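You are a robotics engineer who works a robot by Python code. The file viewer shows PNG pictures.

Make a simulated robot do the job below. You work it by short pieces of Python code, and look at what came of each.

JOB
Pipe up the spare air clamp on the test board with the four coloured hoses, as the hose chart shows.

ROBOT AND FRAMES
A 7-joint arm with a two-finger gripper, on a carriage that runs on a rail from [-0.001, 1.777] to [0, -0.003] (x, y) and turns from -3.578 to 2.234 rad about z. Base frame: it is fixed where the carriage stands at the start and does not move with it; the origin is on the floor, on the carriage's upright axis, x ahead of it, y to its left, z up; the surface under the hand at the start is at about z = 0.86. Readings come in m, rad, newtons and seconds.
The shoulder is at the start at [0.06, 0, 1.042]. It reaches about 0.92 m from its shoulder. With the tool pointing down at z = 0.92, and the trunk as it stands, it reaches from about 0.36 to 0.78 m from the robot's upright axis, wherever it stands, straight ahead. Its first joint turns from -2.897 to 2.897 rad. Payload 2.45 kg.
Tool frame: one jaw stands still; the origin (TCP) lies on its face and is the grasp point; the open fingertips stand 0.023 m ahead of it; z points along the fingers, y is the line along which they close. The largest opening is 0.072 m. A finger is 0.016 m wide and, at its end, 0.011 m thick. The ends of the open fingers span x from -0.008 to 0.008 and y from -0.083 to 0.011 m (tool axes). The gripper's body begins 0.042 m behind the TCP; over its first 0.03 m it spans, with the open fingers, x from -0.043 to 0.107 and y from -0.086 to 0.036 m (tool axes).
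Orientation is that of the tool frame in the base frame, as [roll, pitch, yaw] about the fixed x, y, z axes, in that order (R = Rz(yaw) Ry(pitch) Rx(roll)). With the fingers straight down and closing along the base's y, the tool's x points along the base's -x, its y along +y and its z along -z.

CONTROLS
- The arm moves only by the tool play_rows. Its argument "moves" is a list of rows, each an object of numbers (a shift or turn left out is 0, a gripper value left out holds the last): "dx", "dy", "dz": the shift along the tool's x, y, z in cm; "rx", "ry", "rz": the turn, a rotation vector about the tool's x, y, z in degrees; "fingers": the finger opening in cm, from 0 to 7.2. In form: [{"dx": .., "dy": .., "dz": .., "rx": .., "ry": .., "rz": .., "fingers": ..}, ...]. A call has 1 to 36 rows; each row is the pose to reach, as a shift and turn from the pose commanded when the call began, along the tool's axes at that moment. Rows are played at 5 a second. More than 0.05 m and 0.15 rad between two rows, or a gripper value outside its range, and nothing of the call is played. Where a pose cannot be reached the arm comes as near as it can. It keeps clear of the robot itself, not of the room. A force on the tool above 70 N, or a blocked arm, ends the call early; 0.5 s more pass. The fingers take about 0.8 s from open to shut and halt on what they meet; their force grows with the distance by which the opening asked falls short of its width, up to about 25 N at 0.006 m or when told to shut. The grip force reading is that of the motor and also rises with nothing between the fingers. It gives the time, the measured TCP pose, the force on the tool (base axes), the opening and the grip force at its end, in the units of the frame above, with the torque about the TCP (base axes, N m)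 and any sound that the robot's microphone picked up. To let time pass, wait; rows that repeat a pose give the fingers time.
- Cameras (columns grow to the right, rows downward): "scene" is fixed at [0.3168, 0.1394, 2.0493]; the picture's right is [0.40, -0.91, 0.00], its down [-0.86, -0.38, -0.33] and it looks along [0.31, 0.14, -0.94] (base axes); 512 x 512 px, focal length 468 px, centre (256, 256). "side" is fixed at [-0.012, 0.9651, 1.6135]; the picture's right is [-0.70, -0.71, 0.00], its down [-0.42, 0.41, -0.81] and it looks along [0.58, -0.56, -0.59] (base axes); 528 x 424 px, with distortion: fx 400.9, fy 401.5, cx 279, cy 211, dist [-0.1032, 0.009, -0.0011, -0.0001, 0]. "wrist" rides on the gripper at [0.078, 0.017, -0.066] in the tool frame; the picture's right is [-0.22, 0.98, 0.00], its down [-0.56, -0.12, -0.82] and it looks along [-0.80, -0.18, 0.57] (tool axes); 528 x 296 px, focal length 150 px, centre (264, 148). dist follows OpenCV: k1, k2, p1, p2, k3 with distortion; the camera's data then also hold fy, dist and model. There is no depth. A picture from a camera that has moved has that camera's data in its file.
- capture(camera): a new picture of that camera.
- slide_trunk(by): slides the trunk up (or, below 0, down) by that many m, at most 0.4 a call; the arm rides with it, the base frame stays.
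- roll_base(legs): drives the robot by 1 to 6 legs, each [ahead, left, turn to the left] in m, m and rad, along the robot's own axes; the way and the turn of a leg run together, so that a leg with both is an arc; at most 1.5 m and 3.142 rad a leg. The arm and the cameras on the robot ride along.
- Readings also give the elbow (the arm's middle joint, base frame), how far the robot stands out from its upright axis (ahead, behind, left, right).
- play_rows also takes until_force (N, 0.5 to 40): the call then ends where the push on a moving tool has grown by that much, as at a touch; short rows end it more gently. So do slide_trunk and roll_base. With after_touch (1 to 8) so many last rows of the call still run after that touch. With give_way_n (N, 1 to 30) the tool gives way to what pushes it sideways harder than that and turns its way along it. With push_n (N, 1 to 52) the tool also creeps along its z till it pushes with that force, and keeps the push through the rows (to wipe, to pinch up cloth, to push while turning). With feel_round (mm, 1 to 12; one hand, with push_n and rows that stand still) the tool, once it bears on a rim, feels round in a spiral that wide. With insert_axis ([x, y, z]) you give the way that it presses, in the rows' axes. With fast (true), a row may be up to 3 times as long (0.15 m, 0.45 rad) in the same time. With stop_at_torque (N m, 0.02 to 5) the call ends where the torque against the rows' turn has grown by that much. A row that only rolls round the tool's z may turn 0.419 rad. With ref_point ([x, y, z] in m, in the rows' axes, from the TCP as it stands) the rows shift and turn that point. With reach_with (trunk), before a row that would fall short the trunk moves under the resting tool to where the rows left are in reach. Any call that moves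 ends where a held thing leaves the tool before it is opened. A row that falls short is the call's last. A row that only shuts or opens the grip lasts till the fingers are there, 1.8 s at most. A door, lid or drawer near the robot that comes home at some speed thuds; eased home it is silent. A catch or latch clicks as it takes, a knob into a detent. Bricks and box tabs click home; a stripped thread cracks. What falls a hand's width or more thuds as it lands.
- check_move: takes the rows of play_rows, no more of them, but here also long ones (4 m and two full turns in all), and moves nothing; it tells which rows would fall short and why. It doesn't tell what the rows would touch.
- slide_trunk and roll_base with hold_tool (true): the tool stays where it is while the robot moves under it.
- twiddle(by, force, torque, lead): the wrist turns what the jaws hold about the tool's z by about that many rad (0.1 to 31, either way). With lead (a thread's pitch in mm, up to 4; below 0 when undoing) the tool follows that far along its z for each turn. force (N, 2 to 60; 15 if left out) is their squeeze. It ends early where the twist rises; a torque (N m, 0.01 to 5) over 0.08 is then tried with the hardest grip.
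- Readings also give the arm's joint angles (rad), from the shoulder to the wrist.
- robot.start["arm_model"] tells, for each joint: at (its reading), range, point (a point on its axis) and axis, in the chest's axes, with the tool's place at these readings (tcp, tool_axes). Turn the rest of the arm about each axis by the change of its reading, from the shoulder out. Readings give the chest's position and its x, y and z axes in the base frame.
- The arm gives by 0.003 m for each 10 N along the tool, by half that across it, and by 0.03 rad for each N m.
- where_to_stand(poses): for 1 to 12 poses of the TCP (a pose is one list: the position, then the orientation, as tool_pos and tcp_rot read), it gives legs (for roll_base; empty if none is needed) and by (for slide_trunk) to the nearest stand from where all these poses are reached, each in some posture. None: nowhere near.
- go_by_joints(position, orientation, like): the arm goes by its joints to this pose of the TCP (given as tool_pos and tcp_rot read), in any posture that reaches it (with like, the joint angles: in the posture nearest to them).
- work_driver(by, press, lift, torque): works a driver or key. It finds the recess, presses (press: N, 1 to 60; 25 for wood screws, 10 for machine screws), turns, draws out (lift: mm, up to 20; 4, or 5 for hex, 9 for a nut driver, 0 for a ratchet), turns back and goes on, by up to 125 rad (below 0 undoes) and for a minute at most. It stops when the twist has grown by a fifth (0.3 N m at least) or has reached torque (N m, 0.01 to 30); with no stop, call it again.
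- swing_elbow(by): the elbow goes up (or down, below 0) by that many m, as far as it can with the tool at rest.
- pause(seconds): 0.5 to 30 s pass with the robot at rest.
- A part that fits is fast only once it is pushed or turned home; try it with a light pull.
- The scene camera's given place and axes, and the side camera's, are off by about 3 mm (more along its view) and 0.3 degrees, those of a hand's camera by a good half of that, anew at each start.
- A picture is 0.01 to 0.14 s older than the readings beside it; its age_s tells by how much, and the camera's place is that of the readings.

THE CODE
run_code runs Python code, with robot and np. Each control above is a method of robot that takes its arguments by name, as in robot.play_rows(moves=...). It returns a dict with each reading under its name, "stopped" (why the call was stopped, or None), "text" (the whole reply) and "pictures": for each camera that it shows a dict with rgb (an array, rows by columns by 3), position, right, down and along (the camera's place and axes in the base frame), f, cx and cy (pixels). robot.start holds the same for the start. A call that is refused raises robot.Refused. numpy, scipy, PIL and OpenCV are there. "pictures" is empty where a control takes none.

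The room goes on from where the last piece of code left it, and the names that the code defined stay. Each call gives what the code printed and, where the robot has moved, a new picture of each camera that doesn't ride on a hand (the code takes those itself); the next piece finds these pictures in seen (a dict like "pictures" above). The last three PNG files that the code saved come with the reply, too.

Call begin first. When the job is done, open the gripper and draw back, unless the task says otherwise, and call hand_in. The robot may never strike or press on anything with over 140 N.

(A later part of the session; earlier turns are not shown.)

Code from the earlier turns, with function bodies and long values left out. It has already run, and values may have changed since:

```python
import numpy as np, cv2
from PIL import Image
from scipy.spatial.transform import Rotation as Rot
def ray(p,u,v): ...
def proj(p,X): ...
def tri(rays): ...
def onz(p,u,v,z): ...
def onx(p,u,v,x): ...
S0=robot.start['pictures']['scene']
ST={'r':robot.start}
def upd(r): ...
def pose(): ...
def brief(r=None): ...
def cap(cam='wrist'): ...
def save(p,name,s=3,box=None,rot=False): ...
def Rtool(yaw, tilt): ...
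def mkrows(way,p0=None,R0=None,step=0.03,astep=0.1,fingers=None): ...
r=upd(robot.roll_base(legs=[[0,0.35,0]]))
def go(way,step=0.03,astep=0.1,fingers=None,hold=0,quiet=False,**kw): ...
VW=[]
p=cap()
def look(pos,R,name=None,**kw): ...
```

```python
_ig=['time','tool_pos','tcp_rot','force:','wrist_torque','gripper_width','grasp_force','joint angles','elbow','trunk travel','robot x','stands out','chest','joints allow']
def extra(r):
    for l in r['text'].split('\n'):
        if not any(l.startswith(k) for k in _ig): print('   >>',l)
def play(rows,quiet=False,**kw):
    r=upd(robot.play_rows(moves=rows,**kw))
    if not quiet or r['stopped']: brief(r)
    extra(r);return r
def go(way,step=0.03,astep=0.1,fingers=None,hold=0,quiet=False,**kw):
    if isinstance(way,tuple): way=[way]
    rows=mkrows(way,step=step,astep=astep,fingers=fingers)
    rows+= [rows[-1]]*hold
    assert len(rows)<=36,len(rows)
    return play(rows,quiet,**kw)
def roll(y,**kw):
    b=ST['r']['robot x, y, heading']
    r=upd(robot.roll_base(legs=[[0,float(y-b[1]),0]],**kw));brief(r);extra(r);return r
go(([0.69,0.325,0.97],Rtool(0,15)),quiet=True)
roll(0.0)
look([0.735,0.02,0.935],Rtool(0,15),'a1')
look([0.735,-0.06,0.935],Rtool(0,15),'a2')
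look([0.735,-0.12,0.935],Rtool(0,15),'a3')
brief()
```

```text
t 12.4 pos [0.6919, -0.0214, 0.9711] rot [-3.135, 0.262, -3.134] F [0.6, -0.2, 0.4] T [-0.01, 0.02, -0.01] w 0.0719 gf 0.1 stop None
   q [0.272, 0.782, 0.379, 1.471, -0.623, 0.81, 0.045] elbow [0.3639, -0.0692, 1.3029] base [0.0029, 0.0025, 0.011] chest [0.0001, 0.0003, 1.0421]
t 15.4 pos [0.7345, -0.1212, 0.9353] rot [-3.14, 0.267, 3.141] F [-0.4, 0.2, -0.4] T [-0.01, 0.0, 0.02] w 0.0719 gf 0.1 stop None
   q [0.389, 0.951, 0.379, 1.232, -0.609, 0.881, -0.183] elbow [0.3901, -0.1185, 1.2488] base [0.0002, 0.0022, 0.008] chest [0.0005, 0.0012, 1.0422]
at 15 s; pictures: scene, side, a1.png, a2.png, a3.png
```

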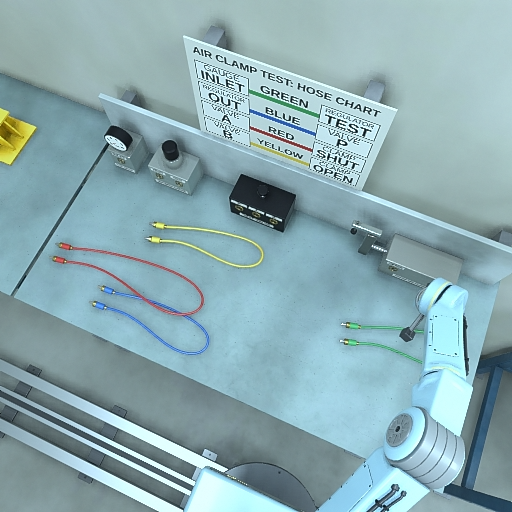

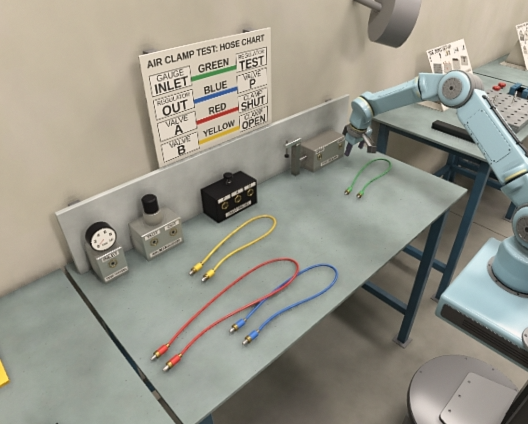

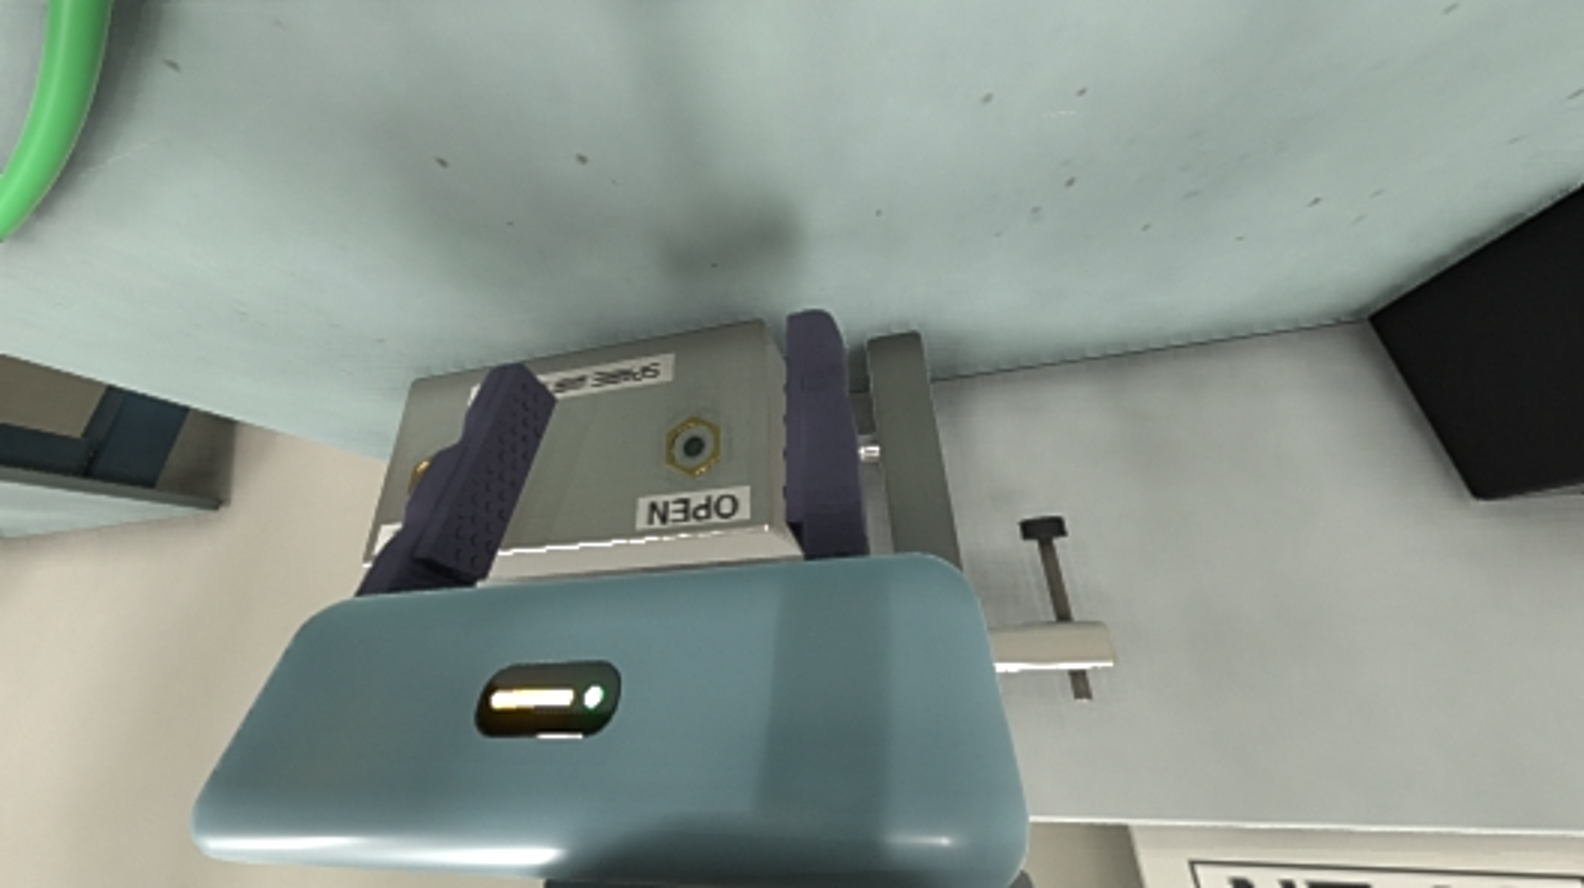

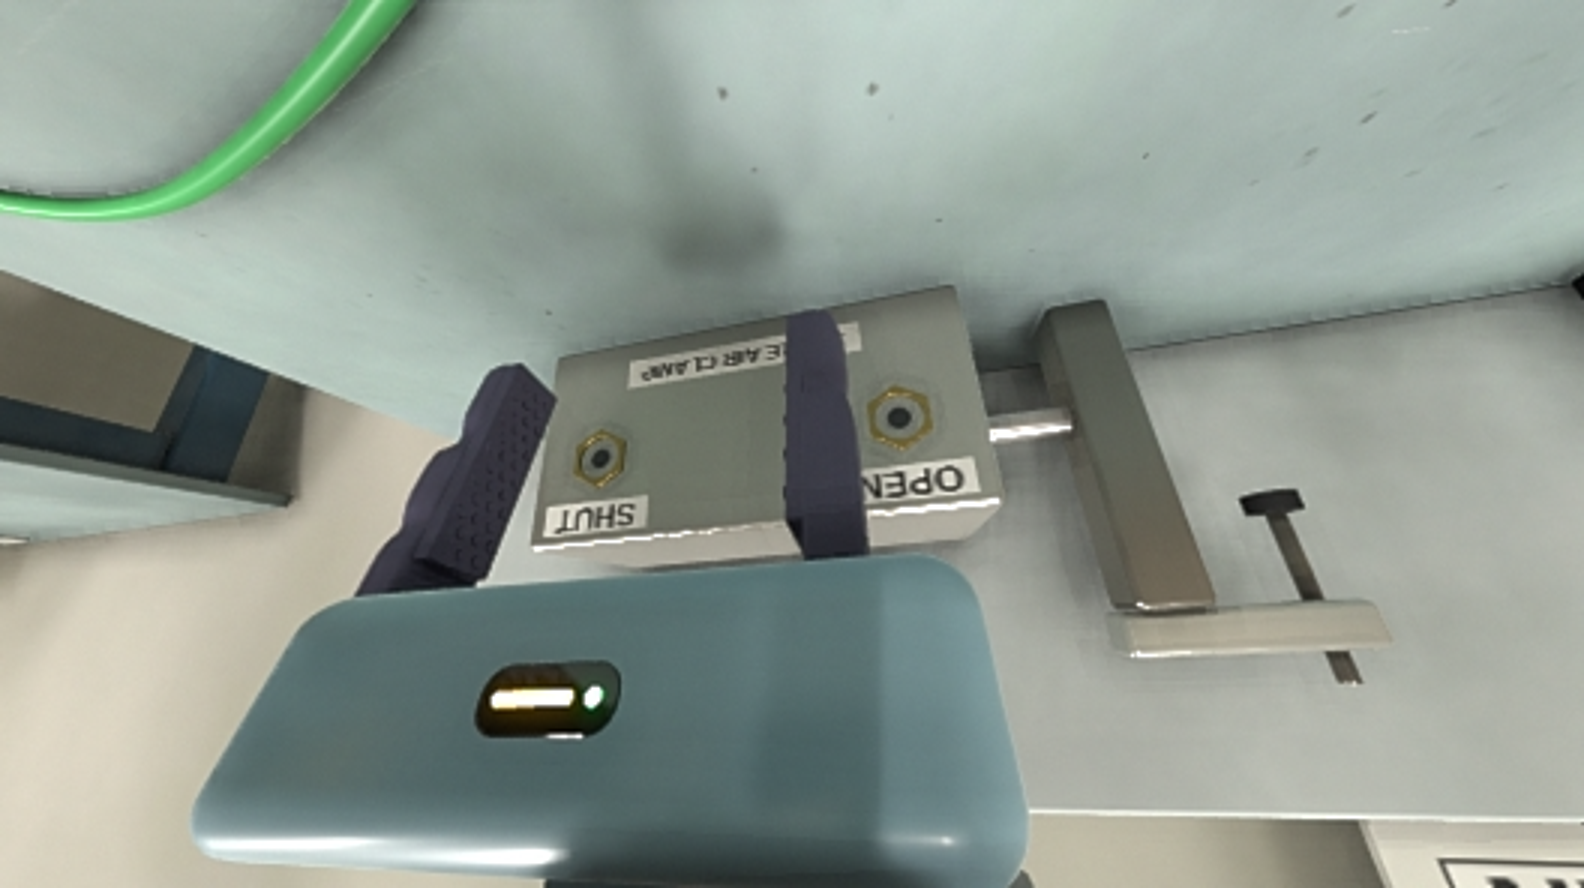

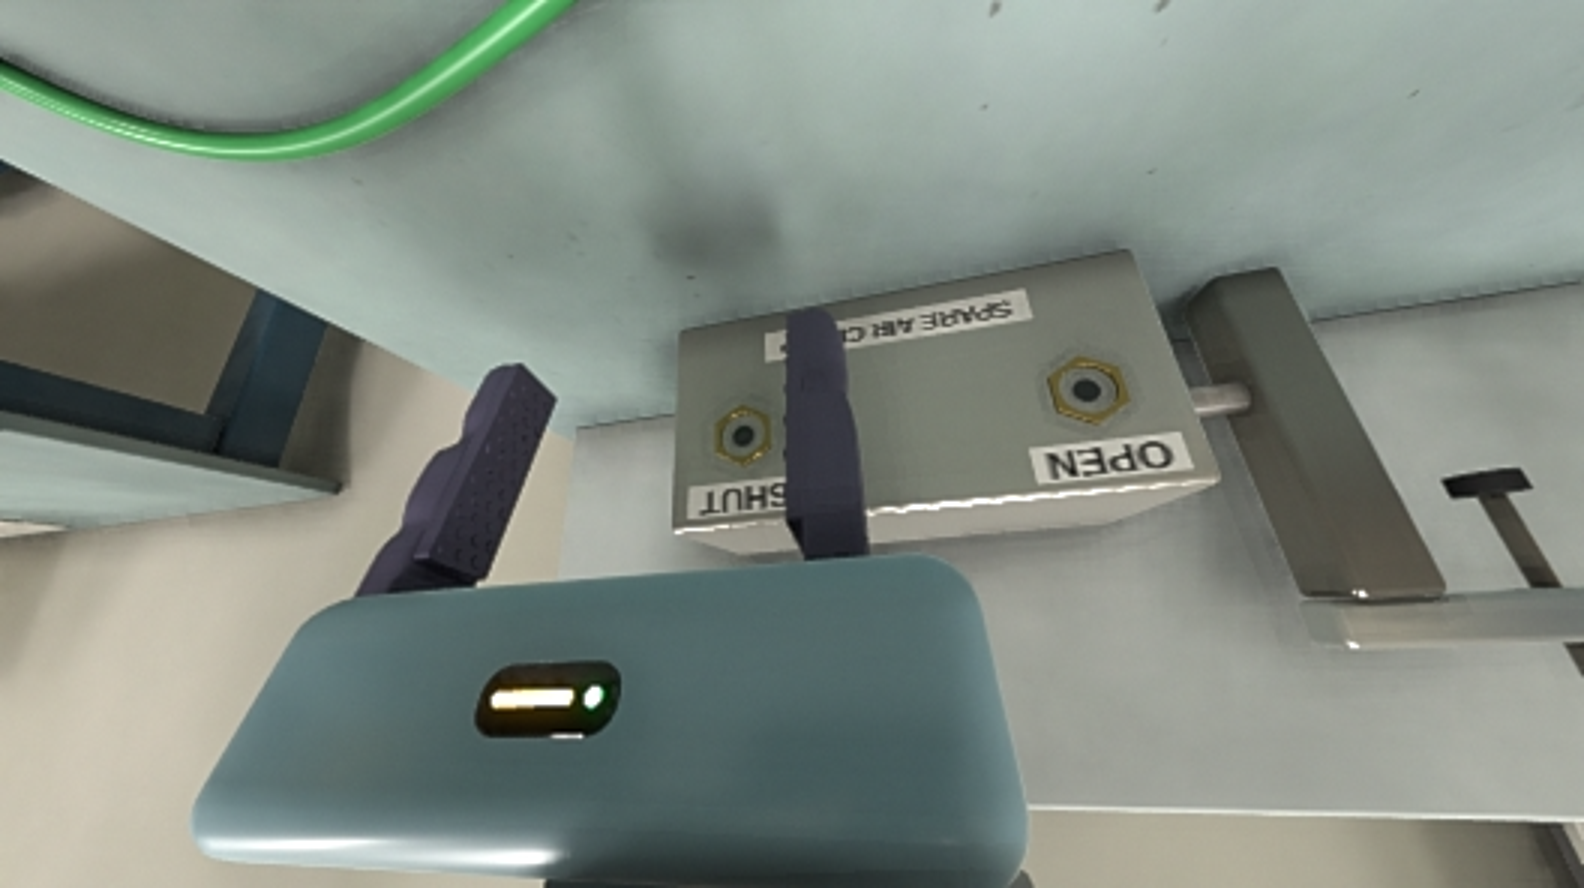

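```python
go(([0.66,-0.06,0.98],Rtool(0,15)),quiet=True)
look([0.60,0.04,0.925],Rtool(0,0),'a1')
look([0.62,0.0,0.92],Rtool(50,0),'a2')
look([0.58,0.0,0.92],Rtool(105,0),'a3')
brief()
```

```text
t 22.7 pos [0.5782, 0.0001, 0.92] rot [-3.141, -0.001, -1.307] F [0.0, -0.1, -0.1] T [-0.01, -0.01, 0.03] w 0.0719 gf 0.1 stop None
   q [0.499, 0.822, 0.744, 1.782, -0.991, 0.979, -1.489] elbow [0.3527, -0.1256, 1.2971] base [0.0002, 0.0022, 0.008] chest [-0.0008, -0.0006, 1.0418]
at 23 s; pictures: scene, side, a1.png, a2.png, a3.png
```

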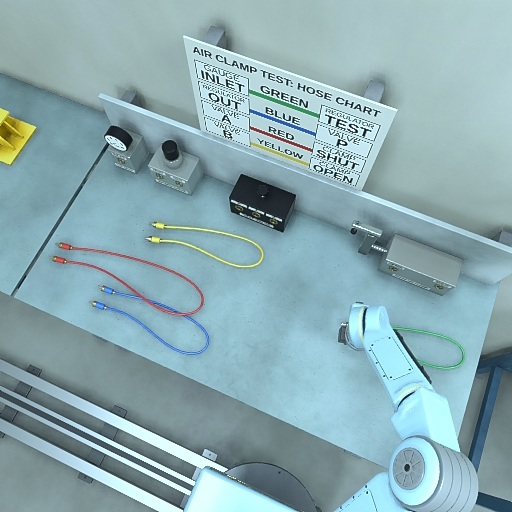

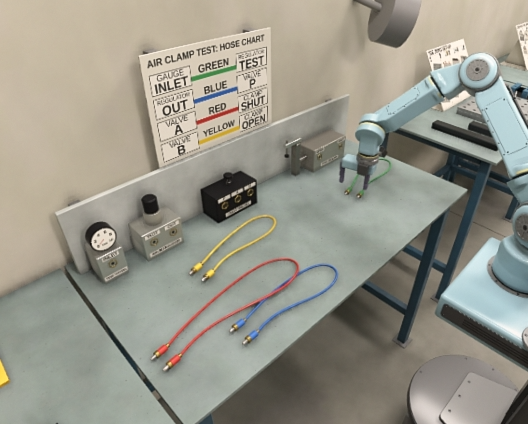

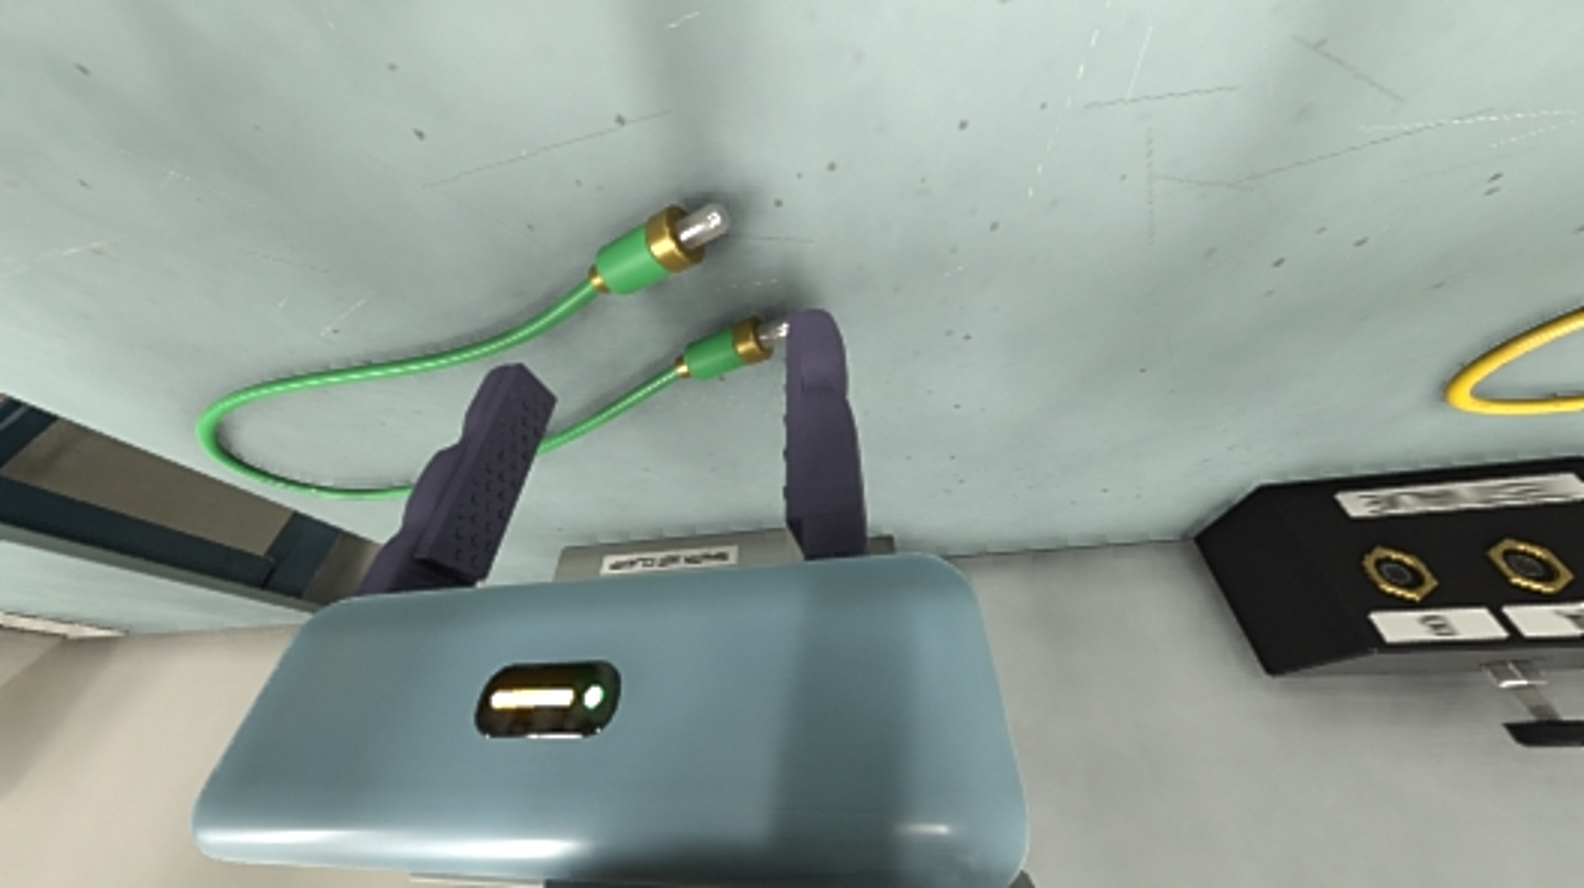

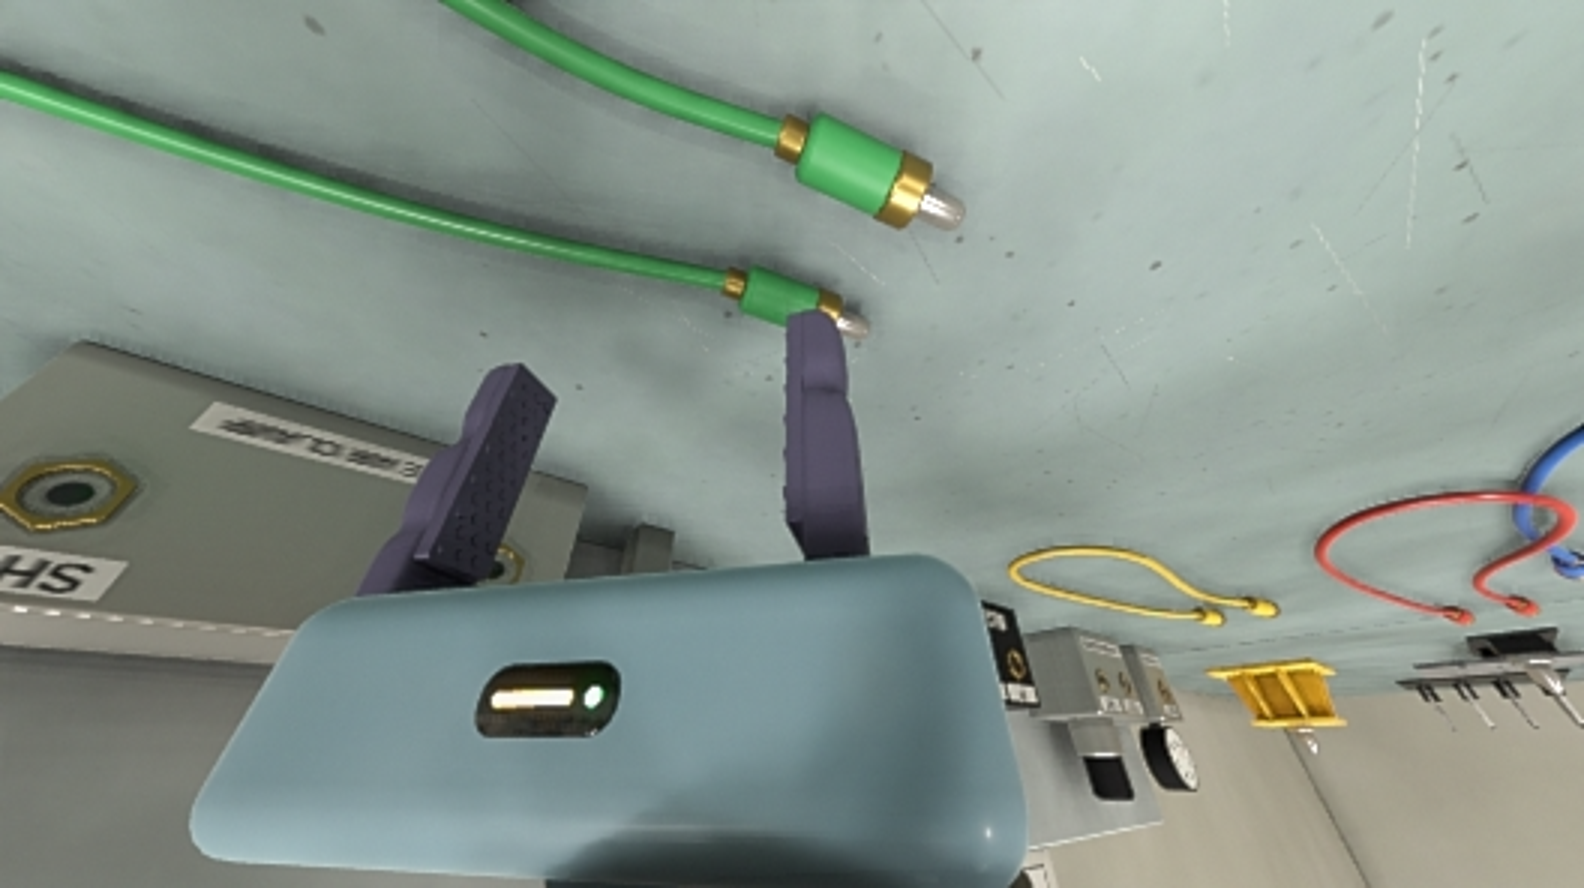

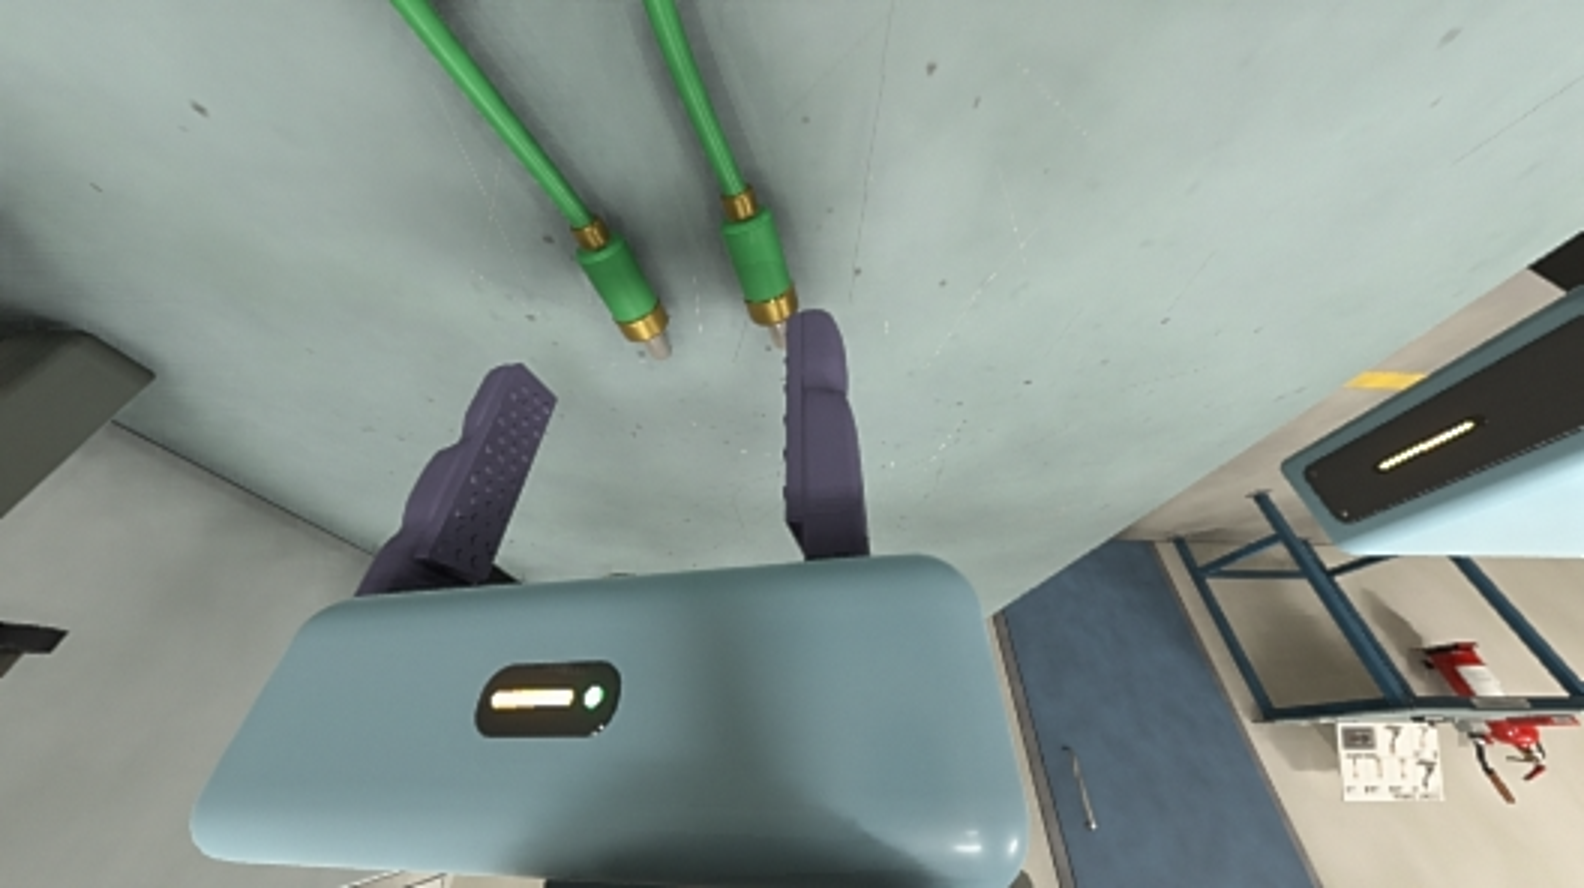

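```python
print(len(VW))
obs={'P':[(1,739,440),(2,889,421),(3,1029,400)],'A':[(0,1584-838,888-476),(1,621,456),(2,756,438),(3,883,421)],'B':[(0,1584-940,888-461),(2,635,454),(3,750,438)],
'OUT':[(0,1584-223,888-564),(1,1300,364),(2,1524,338)],'OPEN':[(4,694,446),(5,899,417),(6,1086,391)],'SHUT':[(5,601,458),(6,743,436)],
'g2tip':[(7,729,213),(8,965,216),(9,782,347)],'g2fer':[(7,595,281),(8,780,134),(9,738,197)],'g1fer':[(7,681,369),(8,727,282),(9,588,229)],'g1tip':[(8,869,328),(9,664,357)]}
PT={}
for k,o in obs.items():
    X,e=tri([ray(VW[i],u/3,v/3) for i,u,v in o]);PT[k]=X;print(k,X,e*1000)
for p in VW:
    R=p['tR'];print(R.T@(p['position']-p['tp']),R.T@p['right'],R.T@p['along'])
```

```text
10
P [0.7948 0.3975 0.9164] [0.742  0.4802 0.3504]
A [0.7963 0.3476 0.9163] [1.1432 0.5443 1.0603 0.4745]
B [0.7998 0.2955 0.9145] [1.2016 0.9655 0.8097]
OUT [0.7986 0.5808 0.9152] [0.5277 0.3595 0.6708]
OPEN [ 0.7957 -0.0314  0.9152] [0.9365 1.3371 0.9479]
SHUT [ 0.8025 -0.1543  0.9121] [0.2081 0.2081]
g2tip [0.5787 0.0263 0.8708] [0.2936 2.0678 2.3018]
g2fer [ 0.5919 -0.0224  0.869 ] [0.949  1.1481 1.9196]
g1fer [ 0.633  -0.0122  0.8693] [0.3875 1.1923 1.4615]
g1tip [0.6218 0.0363 0.867 ] [1.745 1.745]
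[ 0.0765  0.0176 -0.066 ] [-0.2172  0.9761 -0.0015] [-0.7996 -0.1769  0.5738]
[ 0.0782  0.0175 -0.0661] [-0.2186  0.9759  0.002 ] [-0.7985 -0.1801  0.5744]
[ 0.0789  0.018  -0.0671] [-0.2177  0.976   0.0004] [-0.8    -0.1788  0.5727]
[ 0.0773  0.018  -0.0665] [-0.216   0.9764 -0.0015] [-0.8    -0.1761  0.5736]
[ 0.0772  0.0176 -0.0651] [-0.2176  0.976   0.0013] [-0.7998 -0.1791  0.5731]
[ 0.0784  0.0185 -0.0655] [-0.217   0.9761  0.0007] [-0.8009 -0.1784  0.5718]
[ 0.0782  0.0175 -0.0647] [-0.2165  0.9762  0.0002] [-0.8007 -0.1777  0.5723]
[ 0.0794  0.0185 -0.067 ] [-0.2187  0.9758 -0.001 ] [-0.7988 -0.1784  0.5746]
[ 0.0794  0.018  -0.066 ] [-0.2161  0.9764 -0.0005] [-0.7992 -0.1767  0.5744]
[ 0.0776  0.0168 -0.0662] [-0.2163  0.9764 -0.001 ] [-0.8001 -0.1767  0.5733]
at 23 s; pictures: none, as the robot has not moved
```

```python
from scipy.optimize import least_squares, minimize
from scipy import ndimage as ndi
def rect(p,C,a,b,half,res):
    n=int(round(half/res));s=np.arange(-n,n+1)*res
    G=np.array(C)[None,None]+s[None,:,None]*np.array(a)+s[:,None,None]*np.array(b)
    uv=proj(p,G.reshape(-1,3)).reshape(2*n+1,2*n+1,2).astype(np.float32)-0.5
    return cv2.remap(p['rgb'],uv[...,0],uv[...,1],cv2.INTER_CUBIC)
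tiles=[]
for k in ['P','A','B','OUT','OPEN','SHUT']:
    for i,u,v in obs[k]:
        C=onx(VW[i],u/3,v/3,0.796)
        t=rect(VW[i],C,[0,-1,0],[0,0,-1],0.018,0.00015).copy()
        cv2.drawMarker(t,(120,120),(255,0,0),cv2.MARKER_CROSS,10,1)
        cv2.putText(t,f'{k}{i}',(2,14),0,0.5,(255,255,0),1);tiles.append(t)
while len(tiles)%6: tiles.append(tiles[0]*0)
Image.fromarray(np.vstack([np.hstack(tiles[i:i+6]) for i in range(0,len(tiles),6)])).save('t.png')
```

```text
at 23 s; pictures: t.png
```

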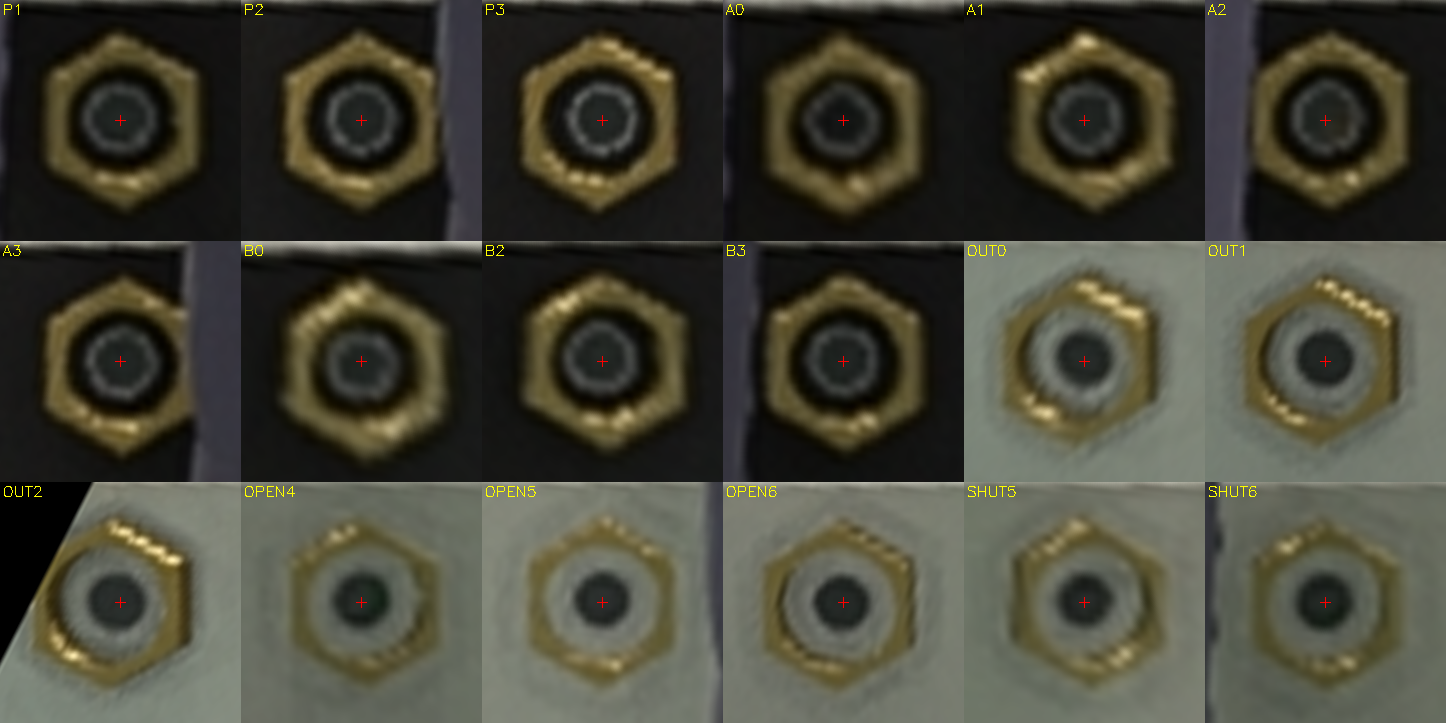

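```python
def hole(p,X0,x=0.796):
    # refine dark hole centre in the plane x
    C=np.array(X0,float)
    res=0.0002
    for it in range(2):
        t=rect(p,C,[0,-1,0],[0,0,-1],0.012,res).astype(float).mean(2);n=t.shape[0]//2
        yy,xx=np.mgrid[-n:n+1,-n:n+1]*res
        best=None
        def score(c):
            rr=np.hypot(xx-c[0],yy-c[1]);m=rr<0.0062
            b=np.clip((rr[m]/0.0004),0,None);i=b.astype(int);fr=b-i
            N=i.max()+2
            w=np.bincount(i,1-fr,N)+np.bincount(i+1,fr,N)+1e-9
            mu=(np.bincount(i,(1-fr)*t[m],N)+np.bincount(i+1,fr*t[m],N))/w
            return np.mean((t[m]-(mu[i]*(1-fr)+mu[i+1]*fr))**2)/np.var(t[m])
        g=np.arange(-0.002,0.0021,0.0004) if it==0 else np.arange(-0.0004,0.00041,0.0001)
        sc=[(score((a,b)),a,b) for a in g for b in g];s,a,b=min(sc)
        C=C+np.array([0,-a,-b])
    return C,s
O2=[]
for k in ['P','A','B','OUT','OPEN','SHUT']:
    for i,u,v in obs[k]:
        C,s=hole(VW[i],onx(VW[i],u/3,v/3,0.796));uv=proj(VW[i],C)[0];O2.append((k,i,uv));print(k,i,C,round(s,2))
```

```text
P 1 [0.796  0.3973 0.917 ] 0.13
P 2 [0.796  0.3979 0.9157] 0.15
P 3 [0.796  0.3978 0.9158] 0.1
A 0 [0.796  0.3482 0.9178] 0.14
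A 1 [0.796  0.3472 0.9172] 0.12
A 2 [0.796  0.3475 0.9157] 0.14
A 3 [0.796  0.3477 0.9158] 0.14
B 0 [0.796  0.2983 0.9176] 0.16
B 2 [0.796  0.2972 0.9159] 0.13
B 3 [0.796  0.2973 0.9156] 0.09
OUT 0 [0.796  0.5779 0.9178] 0.03
OUT 1 [0.796  0.5781 0.9167] 0.02
OUT 2 [0.796  0.5791 0.9157] 0.02
OPEN 4 [ 0.796  -0.0322  0.9161] 0.02
OPEN 5 [ 0.796  -0.0301  0.9152] 0.01
OPEN 6 [ 0.796  -0.0319  0.9144] 0.02
SHUT 5 [ 0.796  -0.1498  0.9153] 0.02
SHUT 6 [ 0.796  -0.1521  0.9145] 0.01
at 23 s; pictures: none, as the robot has not moved
```

```python
DIM=dict(Ln=0.013,rn=0.004,Lc=0.007,rc=0.009,Ls=0.023,rs=0.009,Lf=0.007,rf=0.005)
def parts(D):
    # s measured from the collar's front face, positive to the tip
    a=-D['Lc'];b=a-D['Ls'];c=b-D['Lf']
    return [(0,D['Ln'],D['rn'],1),(a,0,D['rc'],2),(b,a,D['rs'],3),(c,b,D['rf'],2)]
def dirv(yaw,pitch):
    y,t=np.radians(yaw),np.radians(pitch);return np.array([np.cos(y)*np.cos(t),np.sin(y)*np.cos(t),np.sin(t)])
def render(p,C,a,box,ss=3,D=None):
    D=D or DIM
    us=box[0]+(np.arange((box[2]-box[0])*ss)+.5)/ss;vs=box[1]+(np.arange((box[3]-box[1])*ss)+.5)/ss
    U,V=np.meshgrid(us,vs)
    d=((U-p['cx'])/p['f'])[...,None]*p['right']+((V-p['cy'])/p['f'])[...,None]*p['down']+p['along']
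    o=p['position']-C;oa=o@a;da=d@a;op=o-oa*a;dp=d-da[...,None]*a
    A=(dp*dp).sum(-1);B=dp@op;best=np.full(U.shape,np.inf);lab=np.zeros(U.shape,np.uint8)
    for s0,s1,r,l in parts(D):
        disc=B*B-A*(op@op-r*r);ok=disc>0;sq=np.sqrt(np.clip(disc,0,None))
        t0=(-B-sq)/A;t1=(-B+sq)/A
        ta=(s0-oa)/da;tb=(s1-oa)/da
        tin=np.maximum(t0,np.minimum(ta,tb));tout=np.minimum(t1,np.maximum(ta,tb))
        h=ok&(tin<tout)&(tin<best)&(tin>0);best[h]=tin[h];lab[h]=l
    return lab
def pbox(p,C,a,m=12):
    uv=proj(p,[C+a*0.016,C-a*0.04]);z=(C-p['position'])@p['along'];mm=m*0.5+0.011*p['f']/z
    return (int(max(0,uv[:,0].min()-mm)),int(max(0,uv[:,1].min()-mm)),int(min(528,uv[:,0].max()+mm)),int(min(296,uv[:,1].max()+mm)))
def overlay(p,C,a,box=None,ss=10,D=None):
    box=box or pbox(p,C,a)
    lab=render(p,C,a,box,ss,D)
    im=np.array(Image.fromarray(p['rgb']).crop(box).resize(lab.shape[::-1],Image.BICUBIC))
    e=(lab!=np.roll(lab,1,0))|(lab!=np.roll(lab,1,1));im[e]=(255,0,255);return im
def hcat(ims):
    H=max(i.shape[0] for i in ims);return np.hstack([np.pad(i,((0,H-i.shape[0]),(0,4),(0,0))) for i in ims])
def fitplug(p,C,yaw,pitch,free=(0,1,3),D=None,box=None,mask=None,freeD=(),ss=4):
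    # fits by colour homogeneity of sleeve / brass / rest
    D=dict(D or DIM);box=box or pbox(p,C,dirv(yaw,pitch))
    img=p['rgb'][box[1]:box[3],box[0]:box[2]].astype(float);ch=img/(img.sum(2,keepdims=True)+30)
    w=np.ones(img.shape[:2]) if mask is None else mask[box[1]:box[3],box[0]:box[2]].astype(float)
    x0=np.array([*(np.array(C)*1000),yaw,pitch]+[D[k]*1000 for k in freeD]);idx=list(free)+list(range(5,len(x0)))
    Y=ch.reshape(-1,3);W=w.reshape(-1,1)
    def f(z):
        x=x0.copy();x[idx]+=z;DD=dict(D);DD.update({k:x[5+i]/1000 for i,k in enumerate(freeD)})
        lab=render(p,x[:3]/1000,dirv(x[3],x[4]),box,ss,DD);h,wd=img.shape[:2]
        M=np.stack([cv2.GaussianBlur((lab==l).reshape(h,ss,wd,ss).mean((1,3)),(0,0),0.6).ravel() for l in(2,3)]+[np.ones(h*wd)],1)
        c=np.linalg.lstsq(M*W,Y*W,rcond=None)[0];return (((M@c-Y)*W)**2).sum()
    n=len(idx);z=np.zeros(n)
    for sc in (1.5,0.5):
        r=minimize(f,z,method='Nelder-Mead',options=dict(initial_simplex=np.vstack([z,z+np.eye(n)*sc]),xatol=0.03,fatol=1e-4,maxfev=150*n));z=r.x
    x=x0.copy();x[idx]+=z;D.update({k:x[5+i]/1000 for i,k in enumerate(freeD)})
    return x[:3]/1000,x[3],x[4],D,r.fun
a=PT['g2tip']-PT['g2fer'];yw=np.degrees(np.arctan2(a[1],a[0]));C=PT['g2tip']-0.013*dirv(yw,0);C[2]=0.869
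ims=[]
for i in (7,8,9):
    c,y,t,D,e=fitplug(VW[i],C,yw,0,freeD=('Lc','rc','Ls','rs','Lf','rf'));print(c,y,t,{k:round(v*1000,1) for k,v in D.items()},e)
    ims.append(overlay(VW[i],c,dirv(y,t),D=D,ss=7))
Image.fromarray(hcat(ims)).save('t.png')
```

```text
[0.5827 0.0117 0.869 ] 104.39607083637958 0.0 {'Ln': 13.0, 'rn': 4.0, 'Lc': np.float64(8.5), 'rc': np.float64(7.6), 'Ls': np.float64(18.9), 'rs': np.float64(7.4), 'Lf': np.float64(7.3), 'rf': np.float64(3.6)} 5.553893194122578
[0.5822 0.0114 0.869 ] 104.76816097038633 0.0 {'Ln': 13.0, 'rn': 4.0, 'Lc': np.float64(8.3), 'rc': np.float64(7.6), 'Ls': np.float64(22.1), 'rs': np.float64(7.3), 'Lf': np.float64(5.5), 'rf': np.float64(4.1)} 9.459278402184403
[0.5835 0.0135 0.869 ] 105.96180517776197 0.0 {'Ln': 13.0, 'rn': 4.0, 'Lc': np.float64(8.6), 'rc': np.float64(7.4), 'Ls': np.float64(22.8), 'rs': np.float64(7.1), 'Lf': np.float64(4.0), 'rf': np.float64(4.3)} 6.077198899127474
at 23 s; pictures: t.png
```

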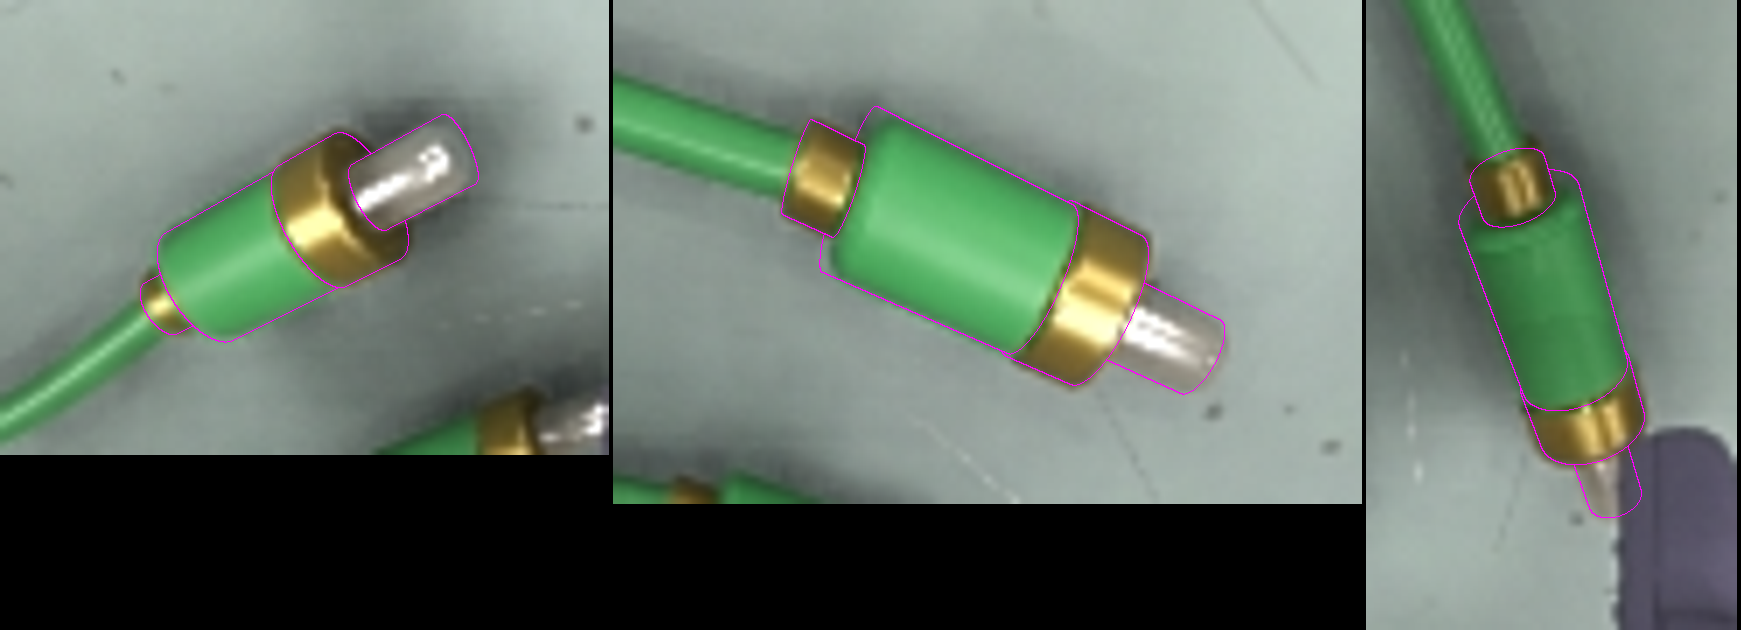

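```python
DIM=dict(Ln=0.014,rn=0.004,Lc=0.0085,rc=0.0077,Ls=0.021,rs=0.0074,Lf=0.0062,rf=0.0042)
def topmap(p,z=0.864,res=0.001,xr=(0.30,0.90),yr=(-0.38,0.95),name='map',marks=()):
    xs=np.arange(xr[1],xr[0],-res);ys=np.arange(yr[1],yr[0],-res)
    Y,X=np.meshgrid(ys,xs);G=np.stack([X,Y,np.full_like(X,z)],-1)
    uv=proj(p,G.reshape(-1,3)).reshape(*X.shape,2).astype(np.float32)-0.5
    im=cv2.remap(p['rgb'],uv[...,0],uv[...,1],cv2.INTER_CUBIC).copy()
    for x in np.arange(0.3,0.91,0.1):
        r=int(round((xr[1]-x)/res));cv2.putText(im,f'{x:.1f}',(2,r-2),0,0.45,(0,0,0),1)
        for y in np.arange(-0.4,1.21,0.1):
            c=int(round((yr[1]-y)/res));cv2.drawMarker(im,(c,r),(0,0,0),cv2.MARKER_CROSS,7,1)
    for y in np.arange(-0.3,1.21,0.1):
        c=int(round((yr[1]-y)/res));cv2.putText(im,f'{y:.1f}',(c-12,14),0,0.45,(0,0,0),1)
    if name: Image.fromarray(im).save(name+'.png')
    return im
topmap(S0)
H={'green':[(1082,981),(1160,984),(1240,992),(1320,1005),(1370,1028),(1392,1065),(1378,1095),(1335,1106),(1280,1096),(1220,1070),(1160,1042),(1110,1031),(1076,1029)],
'yellow':[(498,680),(570,685),(650,695),(720,712),(770,738),(789,765),(775,790),(730,801),(680,790),(620,760),(560,733),(520,724),(486,721)],
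'red':[(217,743),(300,754),(400,776),(490,804),(560,836),(600,872),(609,905),(590,935),(545,944),(490,930),(430,895),(370,850),(310,812),(250,791),(199,784)],
'blue':[(345,877),(410,890),(480,912),(550,945),(605,980),(627,1020),(612,1052),(575,1061),(525,1046),(470,1008),(420,968),(370,938),(320,924)]}
for k,h in H.items():
    P=np.array([onz(S0,u/3,v/3,0.863) for u,v in h]);print(k,np.linalg.norm(np.diff(P,axis=0),axis=1).sum())
```

```text
green 0.5662069465106375
yellow 0.5949253525834771
red 0.8302584409667861
blue 0.6060604634602339
at 23 s; pictures: map.png
```

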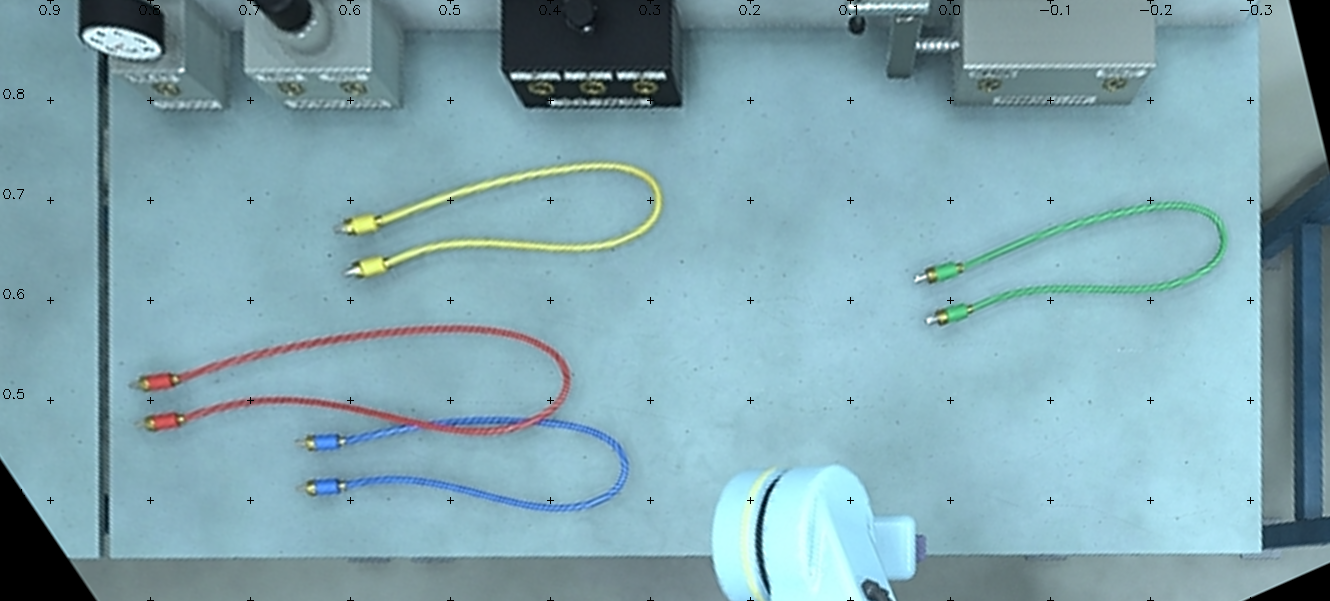

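```python
CM=np.array([0.078,0.0174,-0.066])
CR=np.mean([np.stack([p['tR'].T@p[k] for k in('right','down','along')],1) for p in VW],0);u_,_,v_=np.linalg.svd(CR);CR=u_@v_
print(CR.T)
def campose(p):
    Rc=np.stack([p['right'],p['down'],p['along']],1);R=Rc@CR.T;u,_,v=np.linalg.svd(R);R=u@v
    return p['position']-R@CM,R
for i in range(2):
    p=cap();print(campose(p)[0],pose()[0])
    upd(robot.pause(seconds=0.5));p=cap();print(campose(p)[0],pose()[0],ST['r']['joint angles'])
TILT=20
def graspose(C,yaw,z=0.8857,s=-0.019,gap=0.002,tilt=None,zp=0.868):
    tilt=TILT if tilt is None else tilt
    R=Rtool(yaw,tilt);G=np.array(C)+s*dirv(yaw,0);G[2]=zp
    P=G+R[:,1]*(0.0075+gap)-R[:,2]*(z-zp)/np.cos(np.radians(tilt))
    return P,R
P,R=graspose([0.5825,0.012,0.868],105)
go((P+[0,0,0.035],R),fingers=2.6,hold=2)
p=cap();save(p,'a1')
```

```text
[[-0.2172  0.9761 -0.0001]
 [-0.5597 -0.1246 -0.8193]
 [-0.7997 -0.1779  0.5734]]
[0.5786 0.0007 0.9202] [0.5782 0.0001 0.92  ]
[0.5792 0.0009 0.9198] [ 0.5785 -0.0002  0.9197] [0.499, 0.822, 0.742, 1.78, -0.991, 0.979, -1.487]
[0.5792 0.0009 0.9198] [ 0.5785 -0.0002  0.9197]
[0.5793 0.001  0.9198] [ 0.5785 -0.0002  0.9197] [0.499, 0.822, 0.742, 1.78, -0.991, 0.979, -1.487]
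t 24.9 pos [0.5812, -0.0149, 0.9212] rot [3.141, 0.349, -1.307] F [0.2, 0.0, 0.9] T [0.01, 0.01, 0.01] w 0.0259 gf 0.1 stop None
   q [0.714, 0.969, 0.932, 1.691, -0.785, 1.072, -1.799] elbow [0.3466, -0.2005, 1.2541] base [0.0002, 0.0022, 0.008] chest [-0.0007, -0.0005, 1.0418]
   >> mean force: [-0.04, 0.48, 0.0]
at 25 s; pictures: scene, side, a1.png
```

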